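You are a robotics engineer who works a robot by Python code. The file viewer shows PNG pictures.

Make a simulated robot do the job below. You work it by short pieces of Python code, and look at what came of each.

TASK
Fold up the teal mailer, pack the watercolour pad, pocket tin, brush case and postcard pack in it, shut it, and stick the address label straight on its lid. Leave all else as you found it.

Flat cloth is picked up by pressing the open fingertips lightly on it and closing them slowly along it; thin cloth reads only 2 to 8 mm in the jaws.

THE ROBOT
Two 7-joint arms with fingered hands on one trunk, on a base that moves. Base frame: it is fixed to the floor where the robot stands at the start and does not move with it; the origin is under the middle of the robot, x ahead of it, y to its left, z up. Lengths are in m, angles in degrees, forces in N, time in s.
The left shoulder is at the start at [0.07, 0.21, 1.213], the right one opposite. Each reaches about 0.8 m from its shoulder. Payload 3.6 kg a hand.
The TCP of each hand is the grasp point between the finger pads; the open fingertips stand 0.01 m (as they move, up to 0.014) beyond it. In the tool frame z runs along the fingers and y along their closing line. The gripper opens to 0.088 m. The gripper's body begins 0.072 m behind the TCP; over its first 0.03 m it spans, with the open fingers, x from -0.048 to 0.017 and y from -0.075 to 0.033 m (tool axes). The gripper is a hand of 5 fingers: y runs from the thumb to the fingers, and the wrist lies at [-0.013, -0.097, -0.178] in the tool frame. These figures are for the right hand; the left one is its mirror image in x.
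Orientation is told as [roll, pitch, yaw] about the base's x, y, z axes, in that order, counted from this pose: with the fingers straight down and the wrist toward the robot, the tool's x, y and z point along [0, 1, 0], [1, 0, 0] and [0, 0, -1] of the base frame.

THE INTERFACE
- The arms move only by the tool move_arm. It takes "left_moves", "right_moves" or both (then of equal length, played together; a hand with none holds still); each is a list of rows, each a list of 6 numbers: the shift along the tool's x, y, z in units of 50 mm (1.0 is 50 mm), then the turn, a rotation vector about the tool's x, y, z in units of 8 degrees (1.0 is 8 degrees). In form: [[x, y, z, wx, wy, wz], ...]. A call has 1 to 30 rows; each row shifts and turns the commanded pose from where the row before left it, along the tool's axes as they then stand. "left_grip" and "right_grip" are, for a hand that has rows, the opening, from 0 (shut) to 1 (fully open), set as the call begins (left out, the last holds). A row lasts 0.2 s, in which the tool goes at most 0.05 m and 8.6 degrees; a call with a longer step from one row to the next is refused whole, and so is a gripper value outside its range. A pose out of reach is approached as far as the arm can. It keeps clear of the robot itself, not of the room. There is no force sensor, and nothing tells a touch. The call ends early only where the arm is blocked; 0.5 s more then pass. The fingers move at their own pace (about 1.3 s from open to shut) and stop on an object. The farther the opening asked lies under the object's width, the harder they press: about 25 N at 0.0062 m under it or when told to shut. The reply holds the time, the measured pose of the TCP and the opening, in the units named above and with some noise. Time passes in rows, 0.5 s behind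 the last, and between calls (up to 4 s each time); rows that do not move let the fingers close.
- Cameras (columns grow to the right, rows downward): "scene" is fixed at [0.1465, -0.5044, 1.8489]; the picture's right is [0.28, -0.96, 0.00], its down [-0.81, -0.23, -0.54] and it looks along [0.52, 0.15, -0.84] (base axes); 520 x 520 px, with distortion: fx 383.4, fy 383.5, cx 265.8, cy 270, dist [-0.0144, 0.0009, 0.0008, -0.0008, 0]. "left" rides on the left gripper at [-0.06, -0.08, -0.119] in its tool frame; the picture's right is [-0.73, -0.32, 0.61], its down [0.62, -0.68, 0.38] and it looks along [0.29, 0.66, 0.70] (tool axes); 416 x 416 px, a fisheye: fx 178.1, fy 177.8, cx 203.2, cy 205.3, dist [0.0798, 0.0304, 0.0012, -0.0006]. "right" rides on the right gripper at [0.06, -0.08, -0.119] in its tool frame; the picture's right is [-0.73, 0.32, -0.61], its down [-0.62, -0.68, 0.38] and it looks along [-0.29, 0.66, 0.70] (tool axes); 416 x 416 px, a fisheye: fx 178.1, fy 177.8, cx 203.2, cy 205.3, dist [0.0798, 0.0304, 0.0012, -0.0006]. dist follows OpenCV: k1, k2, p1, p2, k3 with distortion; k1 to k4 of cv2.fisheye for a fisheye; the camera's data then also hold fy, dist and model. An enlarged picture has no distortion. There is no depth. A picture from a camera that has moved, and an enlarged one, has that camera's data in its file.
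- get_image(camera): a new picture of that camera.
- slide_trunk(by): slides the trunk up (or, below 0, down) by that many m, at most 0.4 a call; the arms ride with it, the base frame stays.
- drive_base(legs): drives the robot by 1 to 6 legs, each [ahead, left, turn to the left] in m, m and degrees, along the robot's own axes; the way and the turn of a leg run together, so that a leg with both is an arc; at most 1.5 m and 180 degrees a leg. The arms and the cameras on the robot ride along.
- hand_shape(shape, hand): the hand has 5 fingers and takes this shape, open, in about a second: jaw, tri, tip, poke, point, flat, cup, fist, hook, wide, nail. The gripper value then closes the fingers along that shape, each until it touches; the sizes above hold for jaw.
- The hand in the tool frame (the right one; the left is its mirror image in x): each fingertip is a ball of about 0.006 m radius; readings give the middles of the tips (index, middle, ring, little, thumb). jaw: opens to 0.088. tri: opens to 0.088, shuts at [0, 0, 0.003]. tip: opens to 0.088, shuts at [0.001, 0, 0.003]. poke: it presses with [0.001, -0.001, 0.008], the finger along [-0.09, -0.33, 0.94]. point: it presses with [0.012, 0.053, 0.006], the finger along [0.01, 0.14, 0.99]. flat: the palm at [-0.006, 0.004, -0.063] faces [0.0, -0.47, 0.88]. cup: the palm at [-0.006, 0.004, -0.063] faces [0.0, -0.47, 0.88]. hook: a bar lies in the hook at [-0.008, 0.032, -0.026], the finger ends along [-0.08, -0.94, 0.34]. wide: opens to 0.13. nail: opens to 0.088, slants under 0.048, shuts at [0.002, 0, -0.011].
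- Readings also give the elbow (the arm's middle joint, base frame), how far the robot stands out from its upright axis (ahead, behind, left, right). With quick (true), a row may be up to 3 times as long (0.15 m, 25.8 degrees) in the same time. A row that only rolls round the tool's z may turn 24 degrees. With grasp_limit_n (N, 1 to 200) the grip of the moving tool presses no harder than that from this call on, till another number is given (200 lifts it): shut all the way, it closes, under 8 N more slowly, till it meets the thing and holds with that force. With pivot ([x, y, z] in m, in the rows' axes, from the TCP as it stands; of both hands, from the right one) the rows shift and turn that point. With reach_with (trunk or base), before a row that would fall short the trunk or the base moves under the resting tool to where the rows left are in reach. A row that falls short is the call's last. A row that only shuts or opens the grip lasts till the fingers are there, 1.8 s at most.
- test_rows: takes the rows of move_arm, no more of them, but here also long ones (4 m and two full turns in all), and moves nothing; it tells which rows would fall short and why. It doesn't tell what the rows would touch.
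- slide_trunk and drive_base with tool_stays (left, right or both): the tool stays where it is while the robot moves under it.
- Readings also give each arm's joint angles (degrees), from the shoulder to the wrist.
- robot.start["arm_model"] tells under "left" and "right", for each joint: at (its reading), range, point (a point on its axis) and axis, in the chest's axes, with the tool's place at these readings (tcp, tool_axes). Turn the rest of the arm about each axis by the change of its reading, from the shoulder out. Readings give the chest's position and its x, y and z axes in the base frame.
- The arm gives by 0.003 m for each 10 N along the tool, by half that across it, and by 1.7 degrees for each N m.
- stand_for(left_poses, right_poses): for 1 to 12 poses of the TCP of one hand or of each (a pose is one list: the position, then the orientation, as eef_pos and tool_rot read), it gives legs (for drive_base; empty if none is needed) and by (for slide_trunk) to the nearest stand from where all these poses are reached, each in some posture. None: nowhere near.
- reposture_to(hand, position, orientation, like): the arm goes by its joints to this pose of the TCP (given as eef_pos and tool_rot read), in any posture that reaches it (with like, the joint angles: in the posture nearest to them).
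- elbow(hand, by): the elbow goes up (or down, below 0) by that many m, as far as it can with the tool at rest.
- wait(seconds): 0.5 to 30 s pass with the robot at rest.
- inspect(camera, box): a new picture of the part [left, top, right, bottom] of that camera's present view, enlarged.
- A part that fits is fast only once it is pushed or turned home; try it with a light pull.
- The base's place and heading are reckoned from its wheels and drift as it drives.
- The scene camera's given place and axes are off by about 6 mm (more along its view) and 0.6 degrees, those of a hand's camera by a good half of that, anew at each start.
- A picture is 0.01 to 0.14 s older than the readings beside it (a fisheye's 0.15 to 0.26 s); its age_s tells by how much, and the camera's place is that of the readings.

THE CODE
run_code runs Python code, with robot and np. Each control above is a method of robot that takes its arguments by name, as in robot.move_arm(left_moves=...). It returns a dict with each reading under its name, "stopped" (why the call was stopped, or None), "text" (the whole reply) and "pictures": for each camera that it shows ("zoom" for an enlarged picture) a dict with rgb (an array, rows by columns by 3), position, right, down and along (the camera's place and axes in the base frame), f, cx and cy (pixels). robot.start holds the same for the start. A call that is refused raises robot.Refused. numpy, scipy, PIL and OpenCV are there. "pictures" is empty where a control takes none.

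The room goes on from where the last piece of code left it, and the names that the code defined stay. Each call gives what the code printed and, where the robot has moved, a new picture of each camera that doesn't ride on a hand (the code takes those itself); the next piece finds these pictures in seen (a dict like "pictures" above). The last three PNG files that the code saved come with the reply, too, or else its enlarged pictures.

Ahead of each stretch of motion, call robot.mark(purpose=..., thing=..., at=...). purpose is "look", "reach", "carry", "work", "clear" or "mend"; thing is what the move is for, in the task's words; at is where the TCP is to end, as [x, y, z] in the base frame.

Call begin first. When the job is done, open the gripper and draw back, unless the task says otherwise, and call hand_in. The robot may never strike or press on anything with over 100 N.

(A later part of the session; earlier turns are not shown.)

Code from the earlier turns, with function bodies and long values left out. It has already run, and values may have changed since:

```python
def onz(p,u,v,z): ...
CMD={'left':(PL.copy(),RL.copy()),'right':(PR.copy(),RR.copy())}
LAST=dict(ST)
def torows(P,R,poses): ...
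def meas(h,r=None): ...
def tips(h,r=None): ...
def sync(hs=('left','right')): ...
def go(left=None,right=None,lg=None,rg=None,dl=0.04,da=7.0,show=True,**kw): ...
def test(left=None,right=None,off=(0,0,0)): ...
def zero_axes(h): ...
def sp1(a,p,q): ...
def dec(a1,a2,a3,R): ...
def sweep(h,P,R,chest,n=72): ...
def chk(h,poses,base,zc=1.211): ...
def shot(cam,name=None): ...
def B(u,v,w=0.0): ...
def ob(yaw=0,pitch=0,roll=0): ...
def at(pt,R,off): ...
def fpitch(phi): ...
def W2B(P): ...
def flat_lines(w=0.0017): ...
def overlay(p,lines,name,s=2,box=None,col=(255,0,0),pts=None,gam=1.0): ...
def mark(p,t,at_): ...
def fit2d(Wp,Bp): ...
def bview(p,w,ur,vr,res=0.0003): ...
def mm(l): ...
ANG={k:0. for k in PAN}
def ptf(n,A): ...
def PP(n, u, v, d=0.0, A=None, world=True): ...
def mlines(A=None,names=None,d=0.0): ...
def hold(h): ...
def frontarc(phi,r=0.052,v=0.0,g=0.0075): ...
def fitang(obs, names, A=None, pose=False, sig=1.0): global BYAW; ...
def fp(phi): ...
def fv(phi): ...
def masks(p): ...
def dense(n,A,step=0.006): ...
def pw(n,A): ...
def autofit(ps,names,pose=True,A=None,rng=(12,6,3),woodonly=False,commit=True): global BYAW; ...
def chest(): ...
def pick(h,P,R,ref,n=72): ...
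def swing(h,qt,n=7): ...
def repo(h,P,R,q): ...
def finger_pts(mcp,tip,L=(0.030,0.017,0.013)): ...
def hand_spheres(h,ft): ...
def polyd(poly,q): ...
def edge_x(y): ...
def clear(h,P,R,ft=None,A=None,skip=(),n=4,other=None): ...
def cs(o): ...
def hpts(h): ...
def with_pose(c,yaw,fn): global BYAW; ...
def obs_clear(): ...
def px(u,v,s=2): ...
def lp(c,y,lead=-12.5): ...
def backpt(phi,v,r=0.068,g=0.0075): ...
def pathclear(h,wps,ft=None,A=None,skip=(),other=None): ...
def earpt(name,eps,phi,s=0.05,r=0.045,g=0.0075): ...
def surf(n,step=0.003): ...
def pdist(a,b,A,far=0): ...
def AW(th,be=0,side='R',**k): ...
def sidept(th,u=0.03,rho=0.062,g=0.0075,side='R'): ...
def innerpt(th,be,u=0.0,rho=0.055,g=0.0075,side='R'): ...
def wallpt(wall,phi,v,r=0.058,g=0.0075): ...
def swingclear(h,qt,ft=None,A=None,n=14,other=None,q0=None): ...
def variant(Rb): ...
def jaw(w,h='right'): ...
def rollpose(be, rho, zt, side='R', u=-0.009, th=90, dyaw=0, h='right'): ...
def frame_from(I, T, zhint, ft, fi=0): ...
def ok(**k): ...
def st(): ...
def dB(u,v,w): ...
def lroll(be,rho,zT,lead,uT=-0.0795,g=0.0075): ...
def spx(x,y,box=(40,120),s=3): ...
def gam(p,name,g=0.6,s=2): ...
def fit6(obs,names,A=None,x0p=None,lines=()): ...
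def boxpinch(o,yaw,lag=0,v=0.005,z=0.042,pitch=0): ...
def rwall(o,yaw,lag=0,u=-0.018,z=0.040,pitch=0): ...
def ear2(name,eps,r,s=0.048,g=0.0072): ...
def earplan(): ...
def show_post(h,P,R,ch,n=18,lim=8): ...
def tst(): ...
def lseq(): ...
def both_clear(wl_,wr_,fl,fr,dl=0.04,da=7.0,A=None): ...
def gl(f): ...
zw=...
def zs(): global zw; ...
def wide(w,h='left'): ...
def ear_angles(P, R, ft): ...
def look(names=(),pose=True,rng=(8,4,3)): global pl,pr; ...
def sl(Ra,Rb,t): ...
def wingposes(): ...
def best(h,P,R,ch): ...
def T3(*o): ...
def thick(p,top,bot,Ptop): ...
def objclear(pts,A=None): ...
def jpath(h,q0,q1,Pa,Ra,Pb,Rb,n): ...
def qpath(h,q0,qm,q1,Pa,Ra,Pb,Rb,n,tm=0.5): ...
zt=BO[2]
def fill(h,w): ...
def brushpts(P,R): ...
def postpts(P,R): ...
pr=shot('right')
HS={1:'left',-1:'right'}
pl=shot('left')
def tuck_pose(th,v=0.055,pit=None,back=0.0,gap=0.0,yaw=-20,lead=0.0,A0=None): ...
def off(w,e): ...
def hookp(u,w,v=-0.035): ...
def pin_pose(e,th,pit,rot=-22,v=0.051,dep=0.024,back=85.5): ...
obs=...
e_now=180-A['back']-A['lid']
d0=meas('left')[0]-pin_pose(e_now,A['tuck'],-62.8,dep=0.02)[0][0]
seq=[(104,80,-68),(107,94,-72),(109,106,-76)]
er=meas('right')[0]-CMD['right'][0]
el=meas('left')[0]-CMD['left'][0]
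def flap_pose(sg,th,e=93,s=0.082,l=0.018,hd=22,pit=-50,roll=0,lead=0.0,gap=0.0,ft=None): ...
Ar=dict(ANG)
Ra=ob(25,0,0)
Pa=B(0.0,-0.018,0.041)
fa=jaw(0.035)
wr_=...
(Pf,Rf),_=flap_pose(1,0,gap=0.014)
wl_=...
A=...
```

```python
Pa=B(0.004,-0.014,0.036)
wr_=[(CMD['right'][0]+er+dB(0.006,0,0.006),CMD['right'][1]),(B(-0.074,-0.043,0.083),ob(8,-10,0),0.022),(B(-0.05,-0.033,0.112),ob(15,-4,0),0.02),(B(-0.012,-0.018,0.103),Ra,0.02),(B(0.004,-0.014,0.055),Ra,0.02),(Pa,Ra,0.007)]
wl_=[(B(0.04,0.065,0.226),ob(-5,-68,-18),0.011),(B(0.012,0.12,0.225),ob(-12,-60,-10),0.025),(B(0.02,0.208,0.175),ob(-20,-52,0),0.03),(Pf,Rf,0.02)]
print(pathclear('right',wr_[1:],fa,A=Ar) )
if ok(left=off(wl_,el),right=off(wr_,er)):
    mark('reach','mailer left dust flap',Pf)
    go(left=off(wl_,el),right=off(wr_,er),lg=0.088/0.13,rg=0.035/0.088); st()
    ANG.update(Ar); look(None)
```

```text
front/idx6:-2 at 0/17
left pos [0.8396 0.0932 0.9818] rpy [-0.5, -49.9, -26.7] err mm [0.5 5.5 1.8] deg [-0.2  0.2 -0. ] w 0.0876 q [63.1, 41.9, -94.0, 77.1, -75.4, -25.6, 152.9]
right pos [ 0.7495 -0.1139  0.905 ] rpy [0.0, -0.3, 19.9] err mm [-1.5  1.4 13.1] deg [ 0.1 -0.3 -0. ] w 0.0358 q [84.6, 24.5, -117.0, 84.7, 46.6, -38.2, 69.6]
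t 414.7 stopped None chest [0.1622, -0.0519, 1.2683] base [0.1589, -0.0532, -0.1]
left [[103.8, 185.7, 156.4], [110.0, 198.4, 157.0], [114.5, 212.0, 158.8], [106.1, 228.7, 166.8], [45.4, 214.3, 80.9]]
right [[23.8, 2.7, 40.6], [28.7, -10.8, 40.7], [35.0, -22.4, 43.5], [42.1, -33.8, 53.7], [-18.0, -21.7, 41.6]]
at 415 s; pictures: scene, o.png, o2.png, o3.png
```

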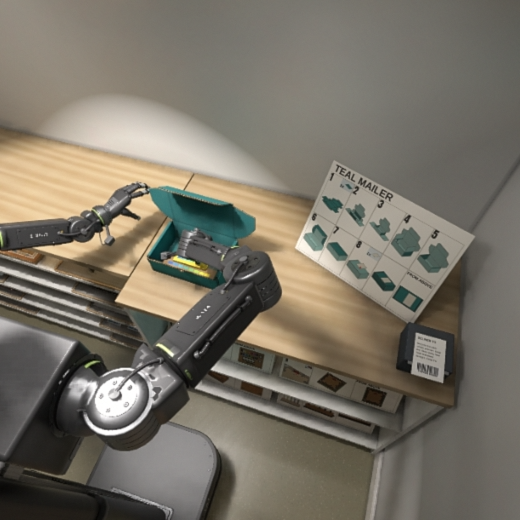

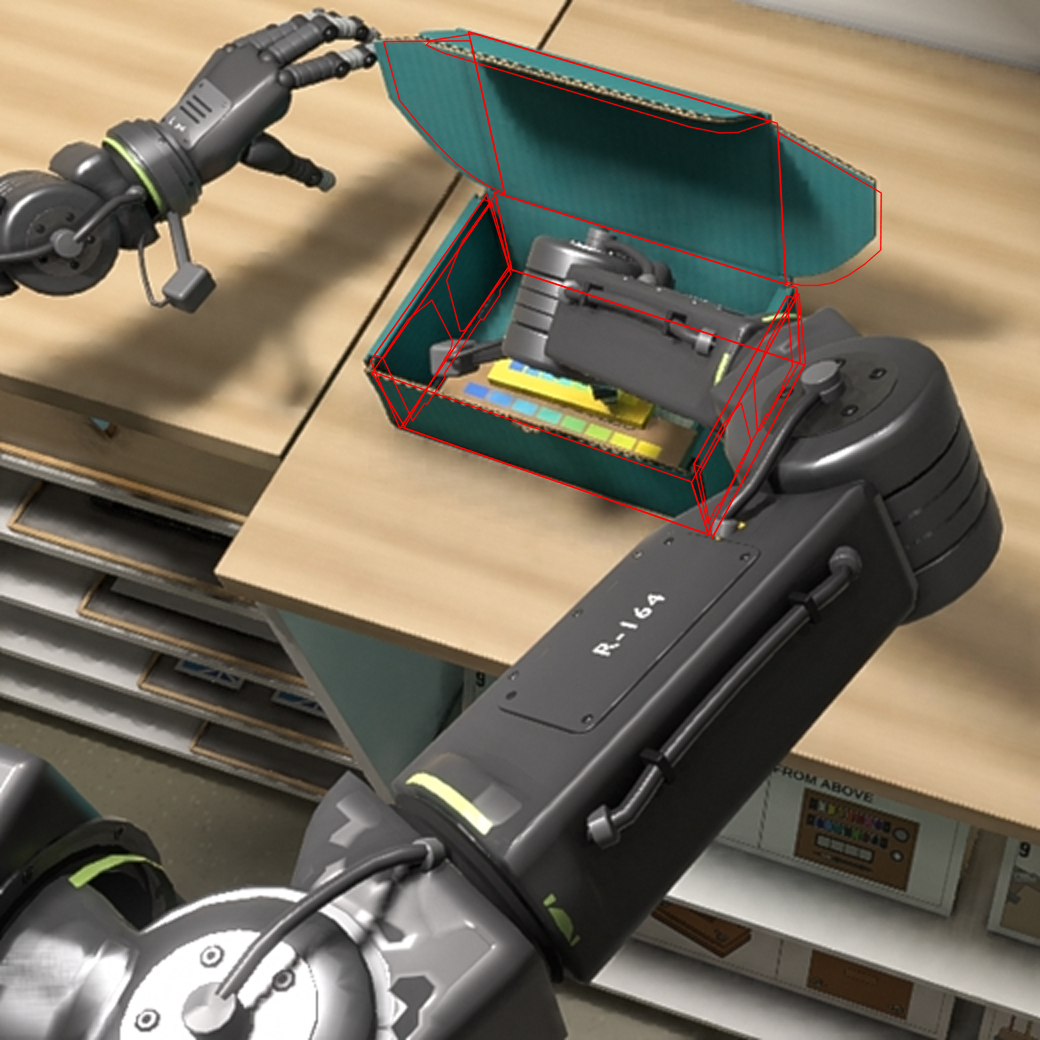

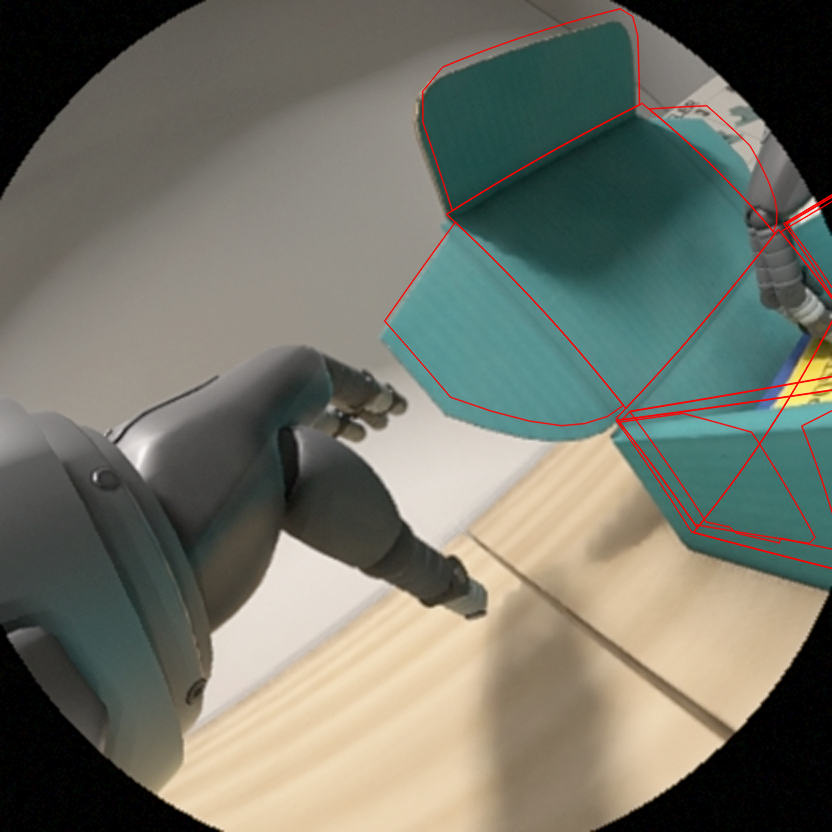

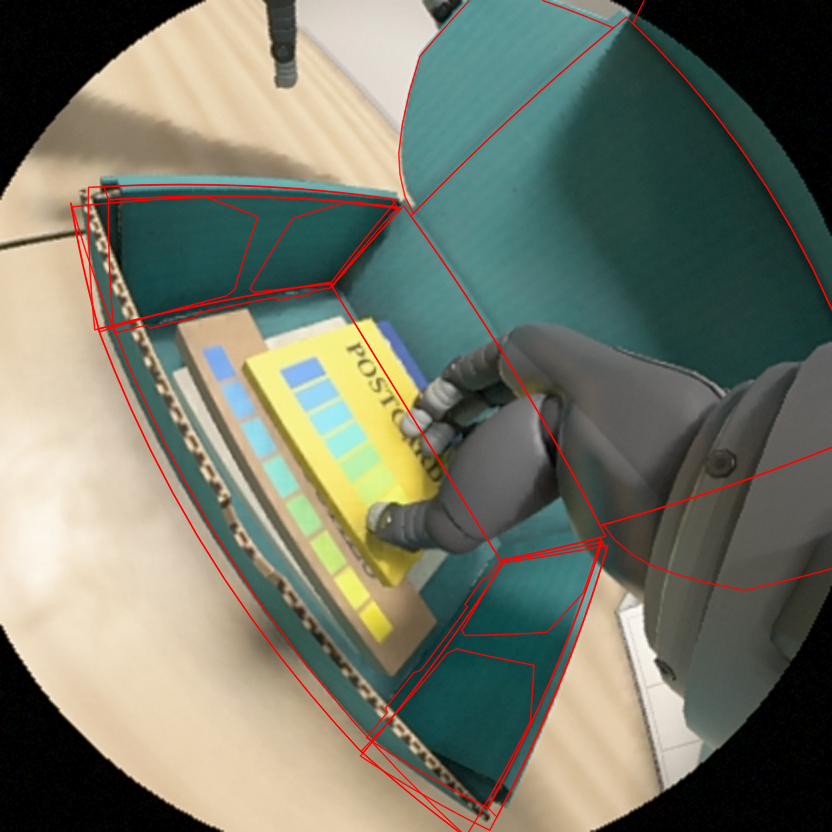

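```python
obs=[(zw,px(397,427),'base',(-71.5,112.8)),(zw,px(363,369),'front',(-145,109.5)),(zw,px(375,43),'dustL',(255.5,167.5)),(zw,px(874,184),'dustR',(255.5,-167.5)),(zw,px(875,240),'dustR',(207,-167.5)),(zw,px(771,119),'lid',(285,-101.7)),
(pl,px(381,339),'dustL',(255.5,167.5)),(pl,px(446,415),'dustL',(207,167.5)),(pl,px(443,228),'lid',(285,101.7)),(pl,px(690,549),'base',(71.5,112.8)),(pl,px(417,128),'tuck',(334,97.5)),(pl,px(637,113),'lid',(285,-101.7)),(pl,px(442,74),'tuck',(353.5,77)),(zw,px(700,113),'tuck',(353.5,-77))]
A=fitang(obs,['lid','tuck'],pose=True); ANG.update(A); e_now=180-A['back']-A['lid']; print(e_now)
overlay(zw,mlines(ANG),'o.png',2); overlay(pl,mlines(ANG),'o2.png',2,gam=0.7,pts=tips('left')); st()
print(np.round(W2B(onz(pl,*px(381,339),PP('dustL',0.2555,0.1675)[2])),4),np.round(W2B(PP('dustL',0.2555,0.1675)),4))
print(LAST['left_fingertips'])
```

```text
{'lid': np.float64(-2.0), 'tuck': np.float64(59.6)} [ 0.7465 -0.098   0.8615] -4.02 res [-0.8  0.8  1.3  2.2  0.9 -2.3  1.5 -1.   0.2  0.8  1.3 -3.2 -2.3 -5.3
 -1.9 -5.6 -2.1 -2.7  0.7 -4.6 -0.8  2.  -1.6 -0.4 -3.4  1.5 -6.2  2. ]
96.50061326878604
left [[107.9, 180.2, 156.4], [114.3, 192.7, 157.0], [119.0, 206.2, 158.8], [111.0, 223.1, 166.8], [50.0, 209.8, 80.9]]
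right [[24.5, -1.4, 40.6], [29.2, -15.0, 40.7], [35.3, -26.7, 43.5], [42.2, -38.2, 53.7], [-17.6, -25.0, 41.6]]
[0.1108 0.1652 0.1841] [0.0895 0.1675 0.1841]
[[-0.0048, 0.0488, 0.0019], [0.0092, 0.0499, 0.0022], [0.0235, 0.0507, 0.0003], [0.0358, 0.0479, -0.0156], [0.0002, -0.0508, 0.0009]]
at 415 s; pictures: o.png, o2.png
```

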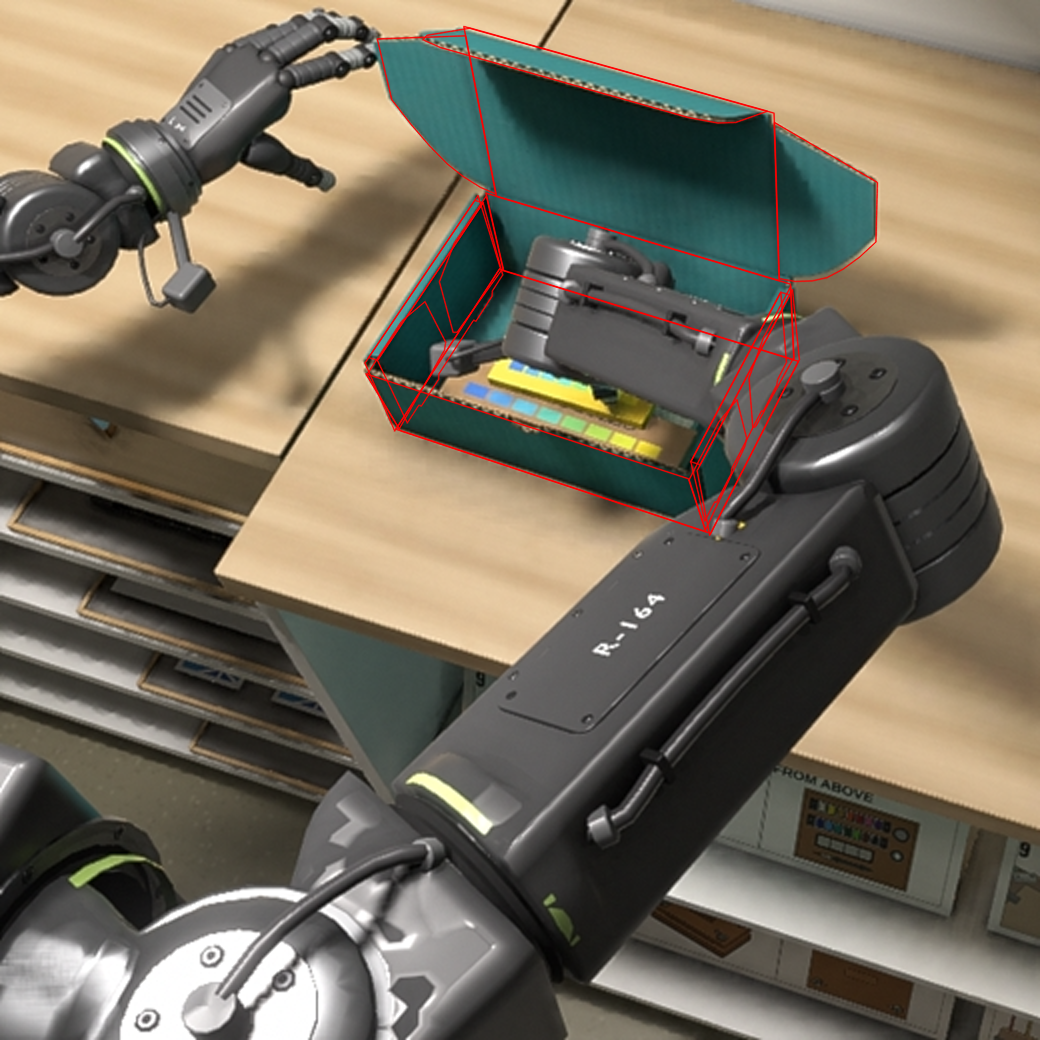

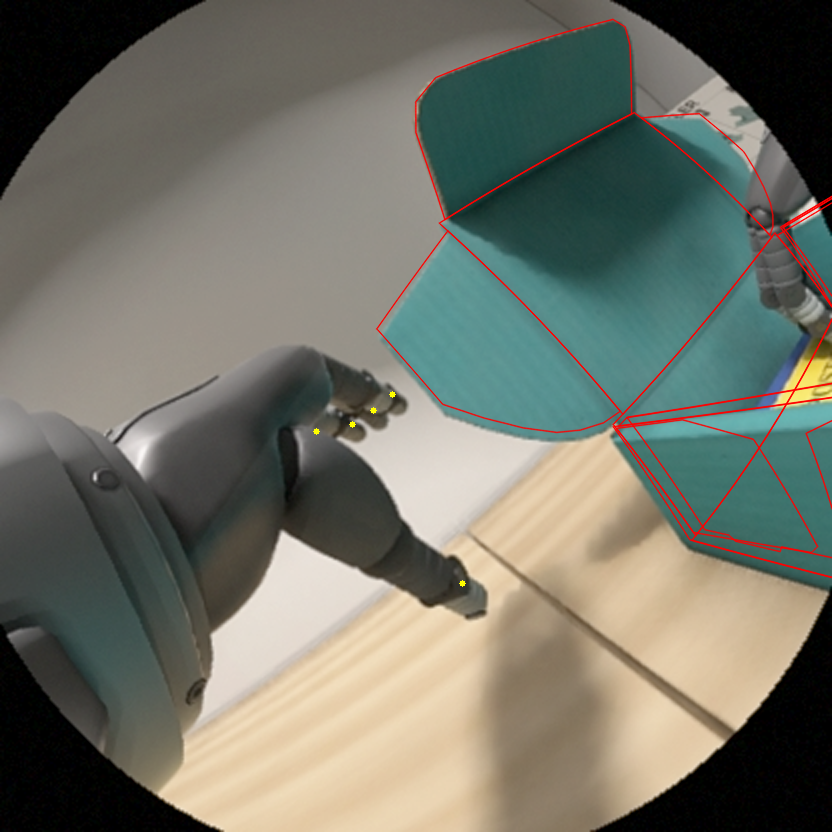

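```python
el=meas('left')[0]-CMD['left'][0]
wl_=[flap_pose(1,t,e=96,lead=l)[0] for t,l in ((0,0.002),(6,0.009),(16,0.013),(30,0.012),(48,0.008))]
if ok(left=off(wl_,el)):
    mark('work','mailer left dust flap',flap_pose(1,102,e=96)[0][0])
    go(left=off(wl_,el),dl=0.012); st()
    ANG['dustL']=48; look(None)
```

```text
left pos [0.7782 0.0635 0.9864] rpy [-1.0, -50.0, -25.4] err mm [0.9 6.1 0.6] deg [-0.6  0.3 -0.1] w 0.0885 q [61.4, 46.7, -96.1, 95.4, -56.2, -35.0, 130.0]
t 417.3 stopped None chest [0.1613, -0.0502, 1.2703] base [0.1589, -0.0532, -0.1]
left [[49.8, 145.0, 163.0], [55.2, 159.5, 161.6], [59.7, 173.2, 163.3], [51.4, 189.9, 171.2], [-8.4, 174.8, 86.4]]
right [[22.9, -1.3, 40.6], [29.9, -13.6, 40.5], [35.1, -25.9, 43.5], [42.0, -37.4, 53.7], [-17.8, -24.3, 41.5]]
at 417 s; pictures: scene, o.png, o2.png, o3.png
```

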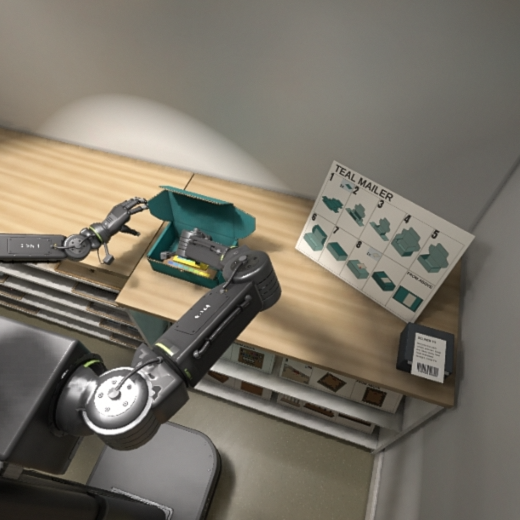

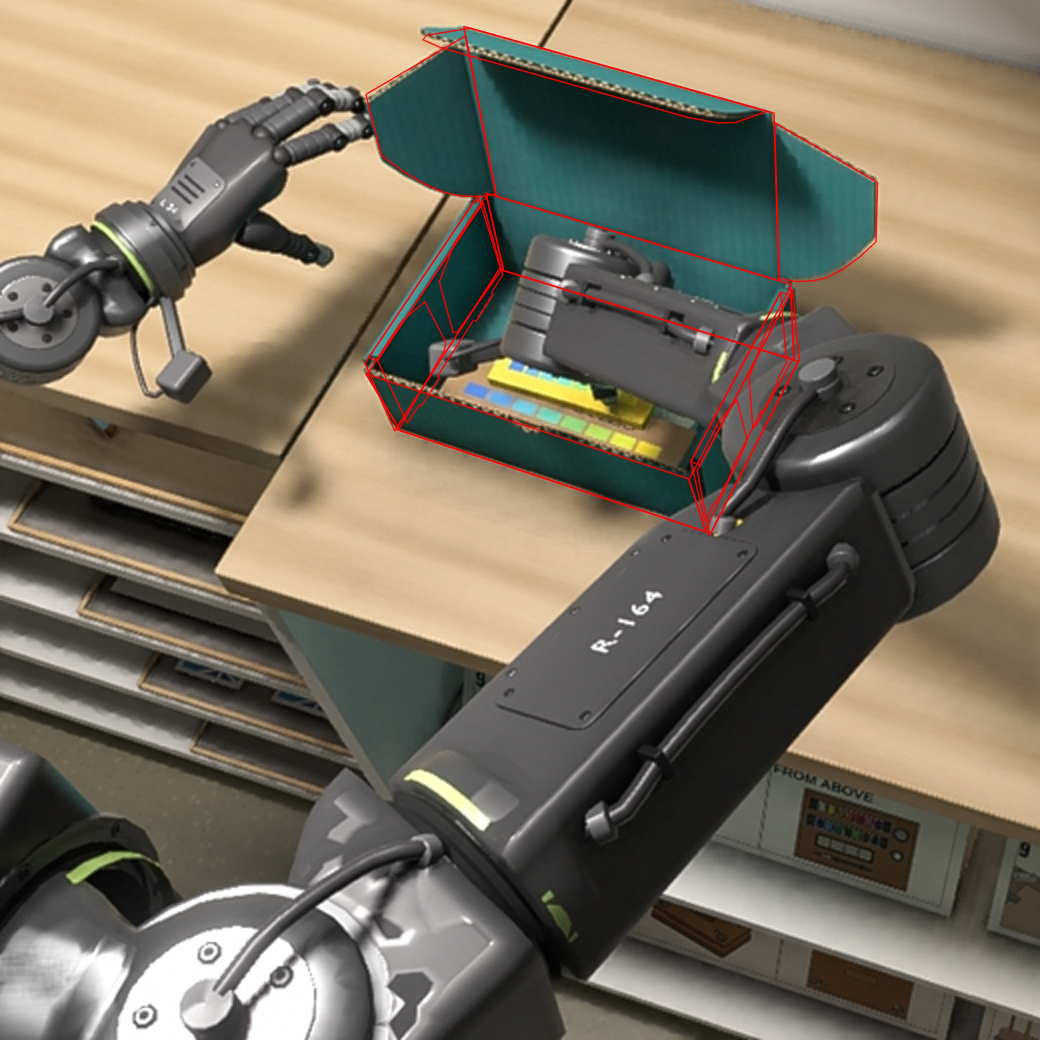

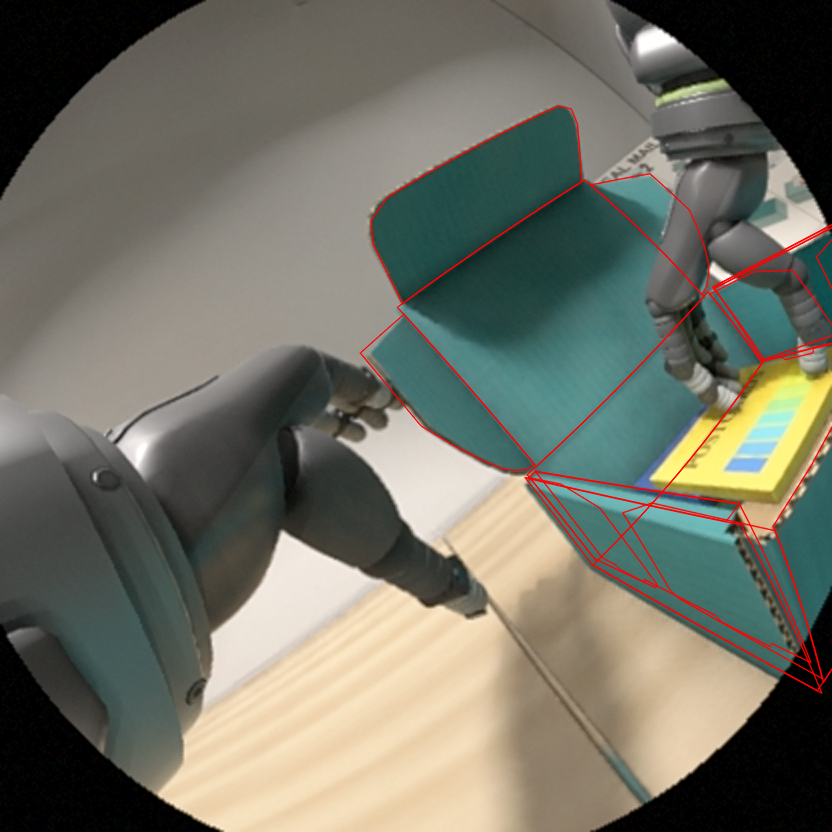

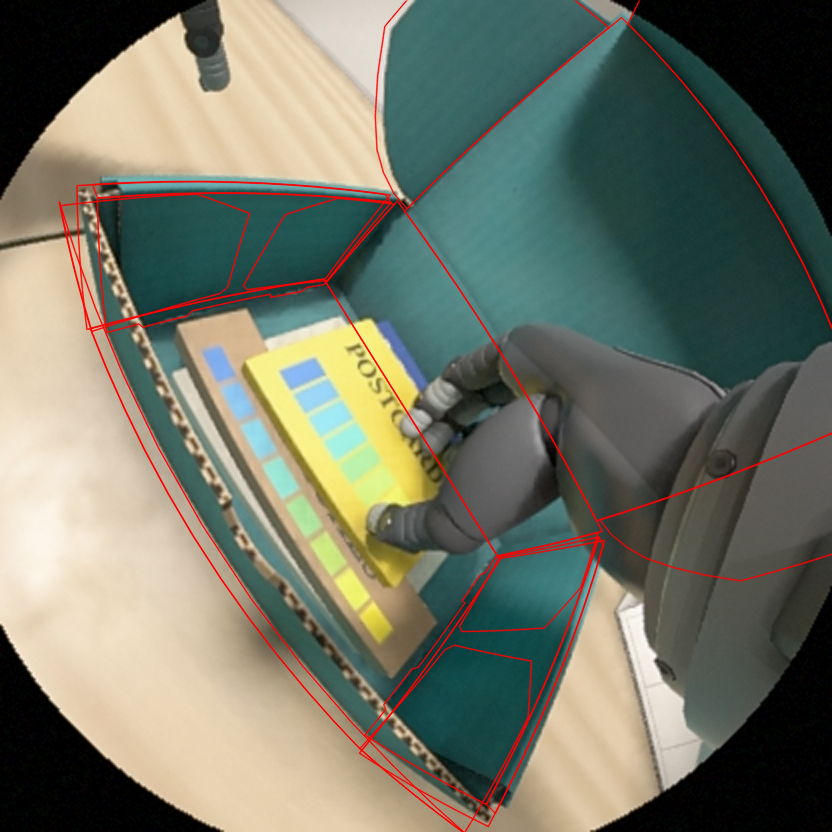

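```python
el=meas('left')[0]-CMD['left'][0]
wl_=[flap_pose(1,t,e=96,lead=l,l=0.019)[0] for t,l in ((60,0.004),(72,0.002),(86,0),(102,0))]
if ok(left=off(wl_,el)):
    go(left=off(wl_,el),dl=0.015); st()
    ANG['dustL']=102; look(None)
```

```text
left pos [0.765  0.0149 0.9886] rpy [-1.0, -50.0, -25.4] err mm [1.1 4.  1.6] deg [-0.6  0.3 -0.1] w 0.0877 q [62.0, 41.5, -97.7, 98.0, -48.4, -40.8, 121.3]
t 418.8 stopped None chest [0.1612, -0.0505, 1.2704] base [0.1589, -0.0532, -0.1]
left [[39.3, 97.5, 162.0], [45.4, 110.1, 163.8], [49.9, 123.7, 165.5], [41.7, 140.5, 173.4], [-18.1, 125.4, 88.6]]
right [[22.6, -1.8, 40.5], [28.1, -13.9, 40.6], [34.9, -26.5, 43.3], [41.8, -37.9, 53.5], [-18.1, -24.8, 41.4]]
at 419 s; pictures: scene, o.png, o2.png, o3.png
```

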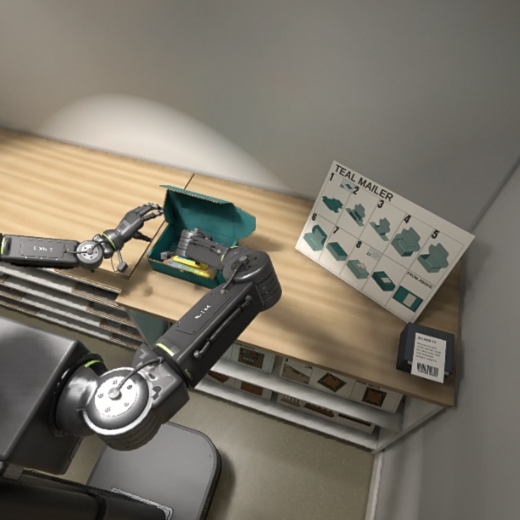

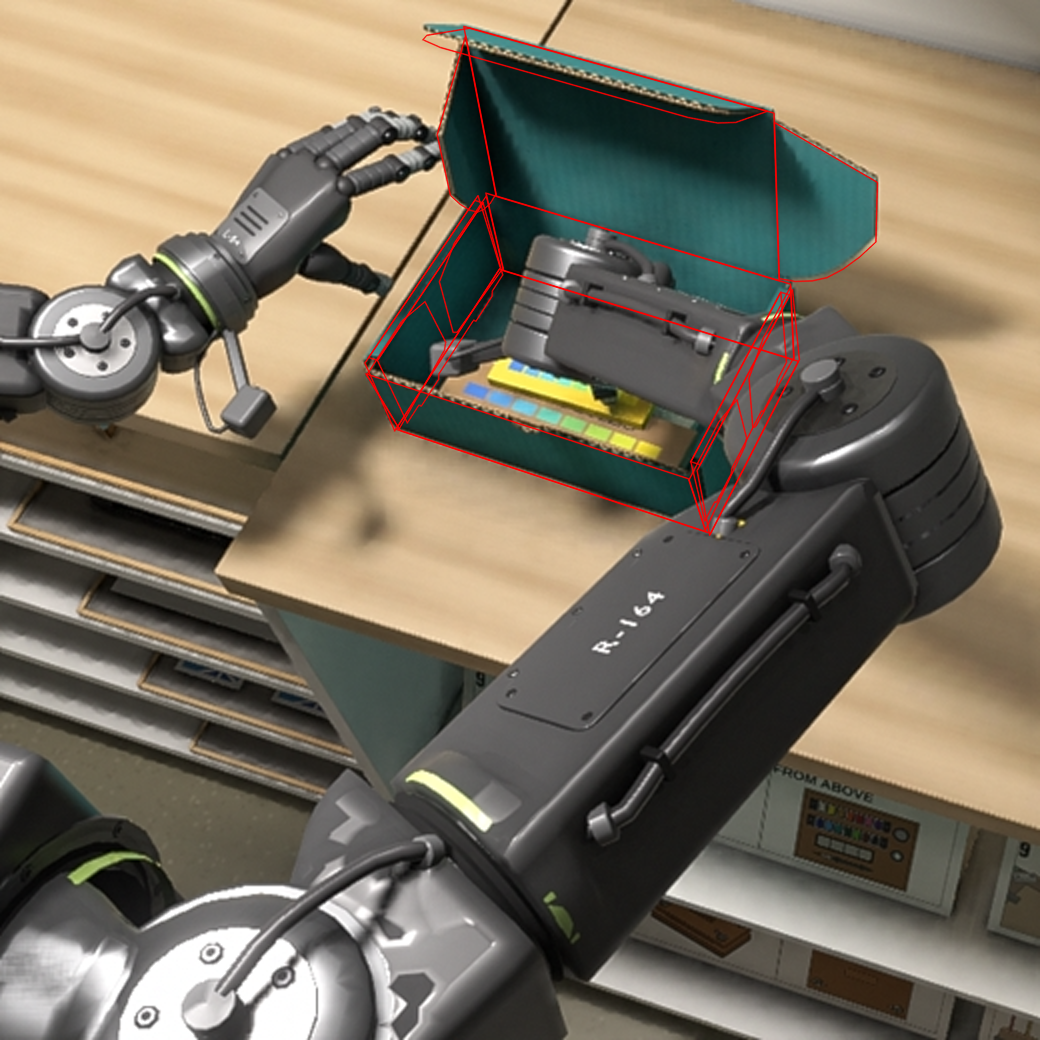

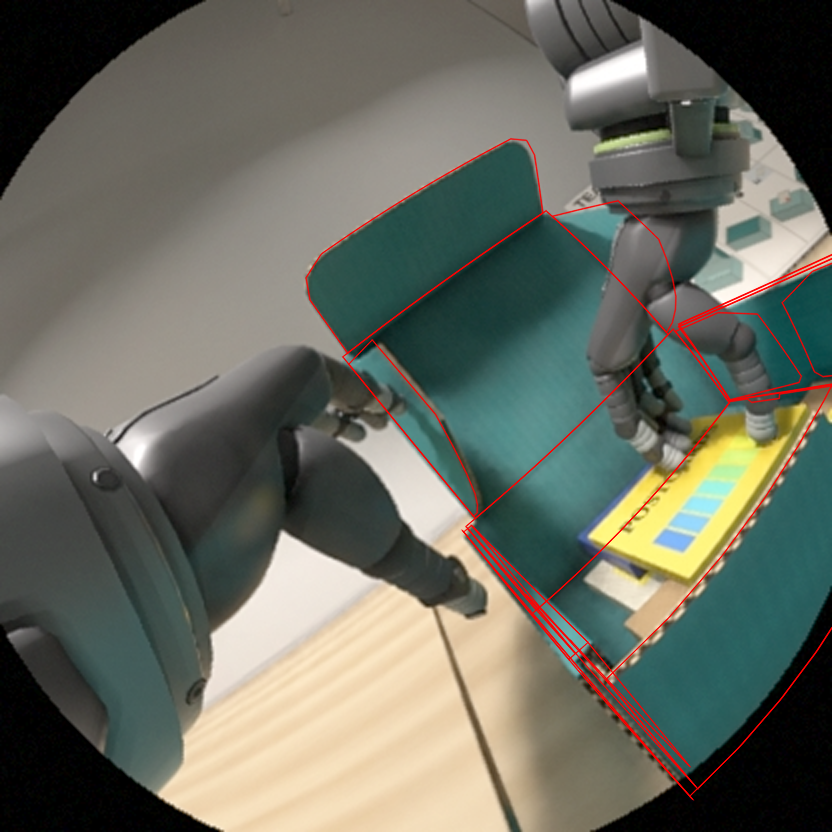

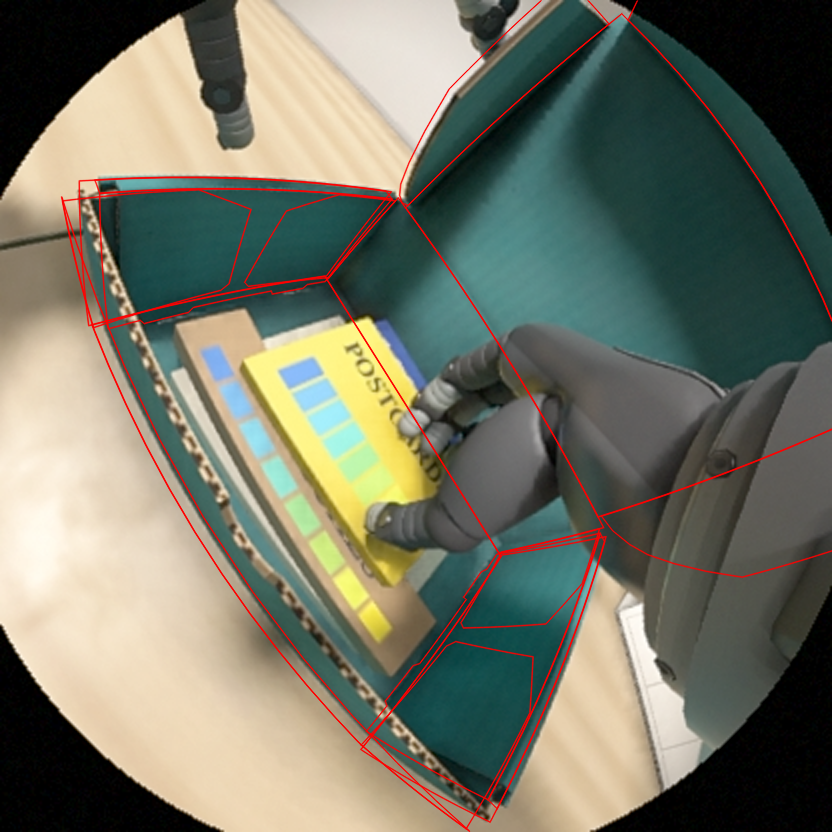

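```python
el=meas('left')[0]-CMD['left'][0]; er=np.array([-0.0015,0.0008,0.0056])
ANG['dustL']=57; ANG['tuck']=56
w1l=[flap_pose(1,80,e=96,l=0.017)[0]+(0.02,),flap_pose(1,58,e=96,l=0.012,gap=0.004)[0]+(0.02,)]
w1r=[hold('right')[0]]*3
Ral=ob(-25,0,0); fal=jaw(0.035,'left')
wl_=[(B(-0.015,0.145,0.135),ob(-23,-40,0),0.02),(B(-0.035,0.10,0.125),ob(-24,-20,0),0.02),(B(-0.015,0.045,0.112),Ral,0.025),(B(0.002,0.022,0.09),Ral,0.025),(B(0.004,0.02,0.055),Ral,0.025),(B(0.004,0.02,0.034),Ral,0.008)]
(Pf,Rf),_=flap_pose(-1,0,e=96,gap=0.012)
wr_=[(B(0.002,-0.02,0.075),Ra,0.025),(B(-0.008,-0.04,0.125),ob(24,-4,0),0.03),(B(-0.02,-0.11,0.135),ob(22,-22,0)),(B(0.0,-0.21,0.13),ob(22,-42,0)),(Pf,Rf,0.025)]
sv=dict(CMD); CMD['left']=w1l[-1][:2]; CMD['right']=(CMD['right'][0]+er,CMD['right'][1])
both_clear(wl_,wr_,fal,jaw(0.088)); CMD.update(sv)
print(ok(left=off(w1l+wl_,el)) , ok(right=off(wr_,er)))
print(test(left=off(w1l+wl_,el),right=w1r[:2]+off(wr_+wr_[-1:],er))[:200])
```

```text
0 L dustL/idx6:7  R back/lit6:8 lid/lit5:9
1 L dustL/mid6:17  R lid/lit6:11 back/ring6:13
2 L dustL/ring4:16  R lid/lit6:20 back/ring6:29
3 L dustL/lit4:21  R lid/lit6:28 front/th4:45
4 L dustL/lit4:26  R lid/ring6:34 stripR/th4:41
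5 L dustL/lit4:32  R stripR/th4:33 innerR/th4:33
6 L stripL/th4:41  R sideR/th4:34 stripR/th4:34
7 L lid/lit2:46  R dustR/ring6:42 sideR/th4:49
8 L lid/lit2:37  R dustR/ring6:40 lid/idx6:72
9 L lid/lit2:27  R dustR/idx6:50 table/th4:89
10 L lid/lit2:24  R dustR/idx6:31 lid/idx6:85
11 L lid/lit2:21  R dustR/idx6:15 lid/idx6:77
12 L lid/lit2:20  R dustR/idx6:8 lid/idx6:73
13 L back/lit2:20  R dustR/idx3:11 lid/idx6:73
14 L back/lit2:19  R dustR/idx3:11 lid/idx6:73
True True
every row is in reach
left fingertips at the last pose, as now bent (base frame): [[0.791, -0.107, 0.892], [0.799, -0.096, 0.892], [0.807, -0.084, 0.895], [0.811, -0.071, 0.911], [0.708, -0.055, 0.894
at 419 s; pictures: scene
```

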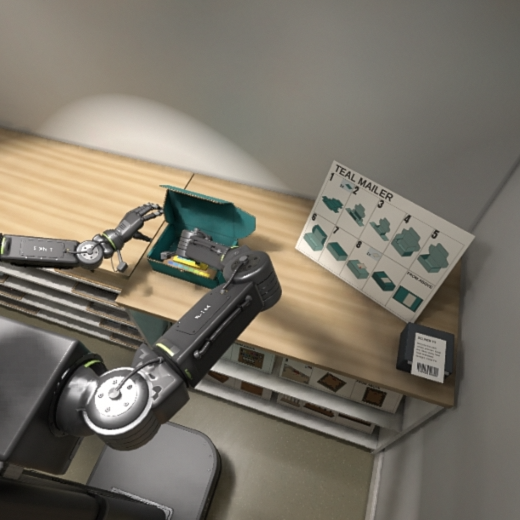

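```python
w1r=[hold('right')[0],hold('right')[0],(B(0.001,-0.016,0.062)-er,Ra,0.02)]
wr_=[(B(-0.006,-0.022,0.09),Ra,0.03),(B(-0.012,-0.045,0.128),ob(24,-4,0),0.03),(B(-0.02,-0.11,0.135),ob(22,-22,0)),(B(0.0,-0.215,0.13),ob(22,-42,0)),(Pf,Rf,0.025)]
mark('reach','mailer right dust flap',Pf)
go(left=off(w1l,el),right=w1r,show=False)
go(left=off(wl_,el),right=off(wr_,er),lg=0.035/0.13,rg=1.0); st()
look(None)
```

```text
left pos [ 0.7506 -0.0824  0.9057] rpy [-0.3, -0.2, -28.8] err mm [-0.2 -0.  11.8] deg [-0.4 -0.   0.2] w 0.0347 q [84.1, 11.7, -117.6, 74.1, 55.3, -34.3, 60.8]
right pos [ 0.8146 -0.2979  0.9812] rpy [0.3, -50.3, 17.9] err mm [-0.6  1.7  4.2] deg [ 0.3 -0.2  0.2] w 0.087 q [54.8, 53.3, -84.8, 83.5, -73.7, -26.5, 148.4]
t 425.3 stopped None chest [0.1596, -0.0526, 1.2693] base [0.1589, -0.0532, -0.1]
left [[22.3, 0.9, 40.6], [27.3, 14.4, 42.1], [33.8, 26.5, 42.7], [41.3, 37.9, 54.5], [-18.2, 25.8, 41.5]]
right [[110.0, -178.0, 152.2], [118.4, -190.0, 155.6], [120.6, -203.4, 157.8], [113.1, -221.5, 166.8], [52.7, -206.2, 79.1]]
at 425 s; pictures: scene, o.png, o2.png, o3.png
```

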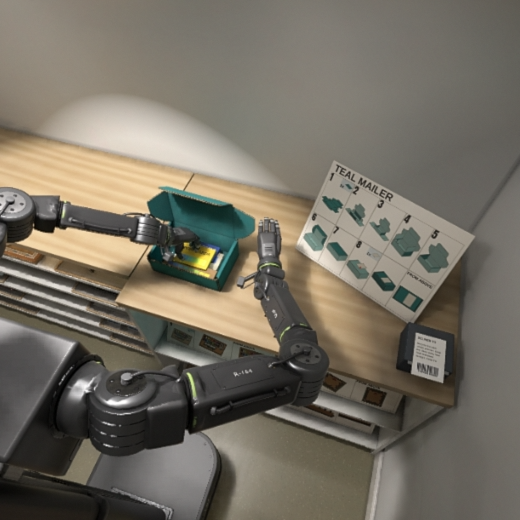

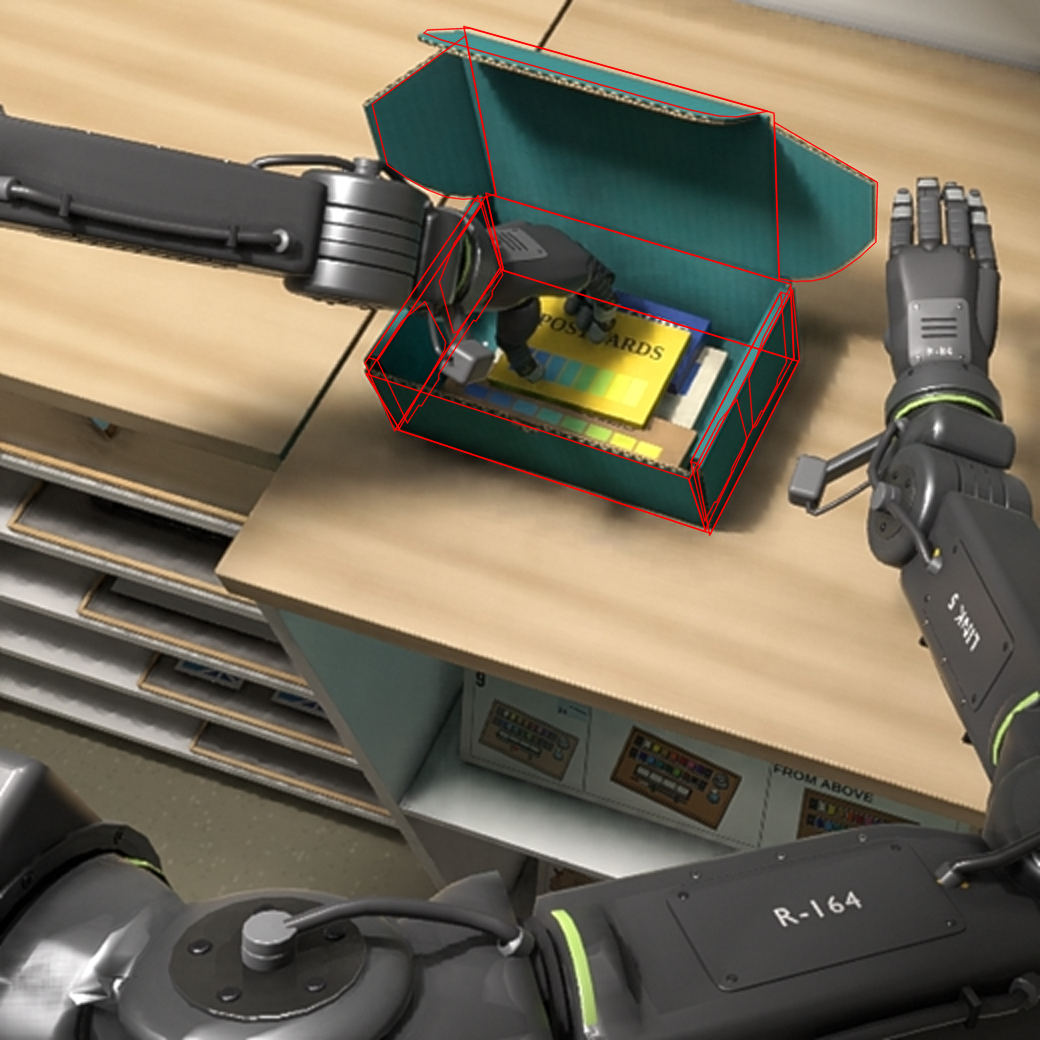

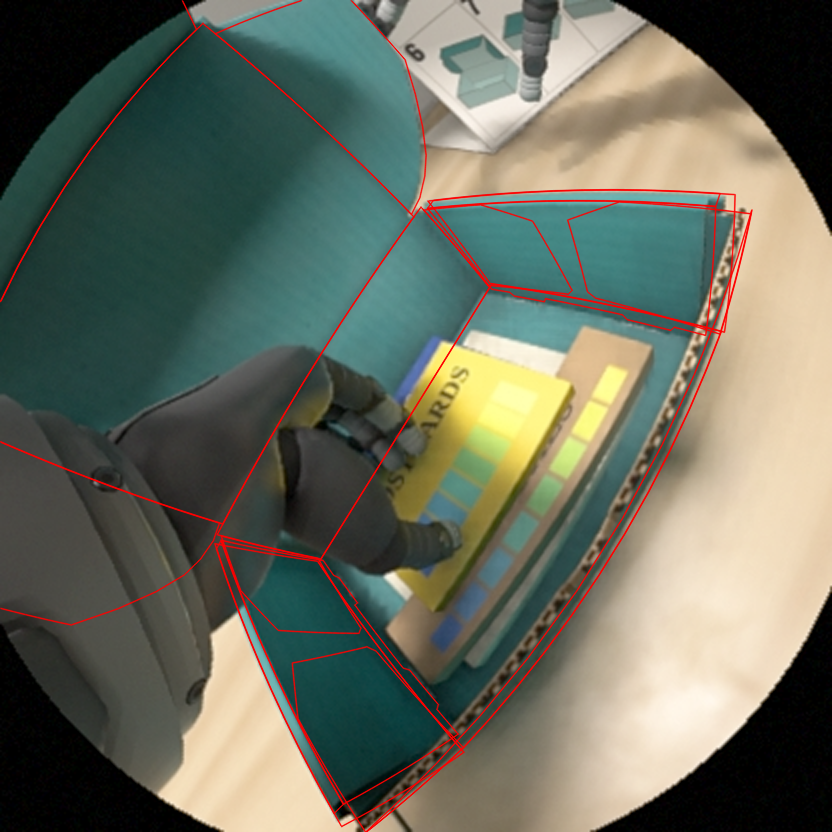

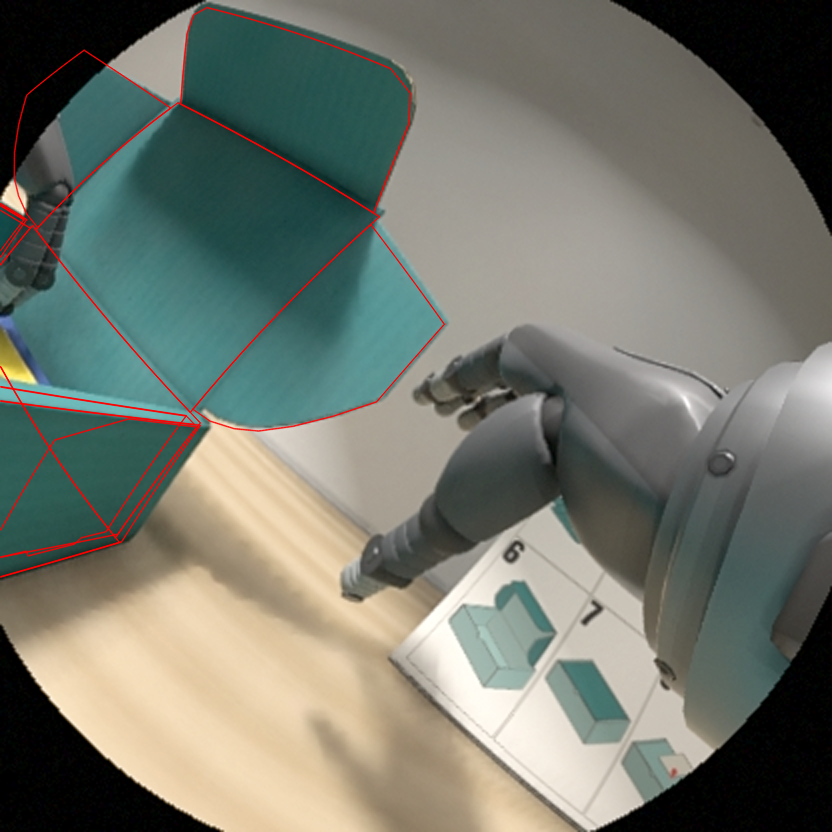

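```python
er=meas('right')[0]-CMD['right'][0]
wr_=[flap_pose(-1,t,e=96,lead=l,l=0.019,s=0.085)[0] for t,l in ((0,0.0),(6,0.006),(16,0.010),(30,0.009),(48,0.005),(60,0.001),(72,-0.001),(86,-0.003),(102,-0.003))]
if ok(right=off(wr_,er)):
    mark('work','mailer right dust flap',wr_[-1][0])
    go(right=off(wr_,er),dl=0.016); st()
    ANG['dustR']=102; ANG['dustL']=52; look(None)
```

```text
right pos [ 0.7508 -0.2158  0.9901] rpy [0.6, -50.2, 17.7] err mm [-1.6  0.6  3.8] deg [ 0.4 -0.1  0.2] w 0.0855 q [53.2, 53.7, -88.0, 103.8, -50.9, -40.2, 120.2]
t 427.8 stopped None chest [0.1591, -0.0533, 1.2677] base [0.1589, -0.0532, -0.1]
left [[22.2, 2.7, 40.5], [29.1, 14.7, 40.2], [33.9, 27.5, 41.9], [41.5, 38.9, 53.7], [-18.5, 27.7, 40.4]]
right [[41.7, -100.4, 166.3], [49.1, -112.7, 164.4], [51.3, -126.1, 166.6], [43.8, -144.2, 175.6], [-16.1, -129.8, 89.5]]
at 428 s; pictures: scene, o.png, o2.png, o3.png
```

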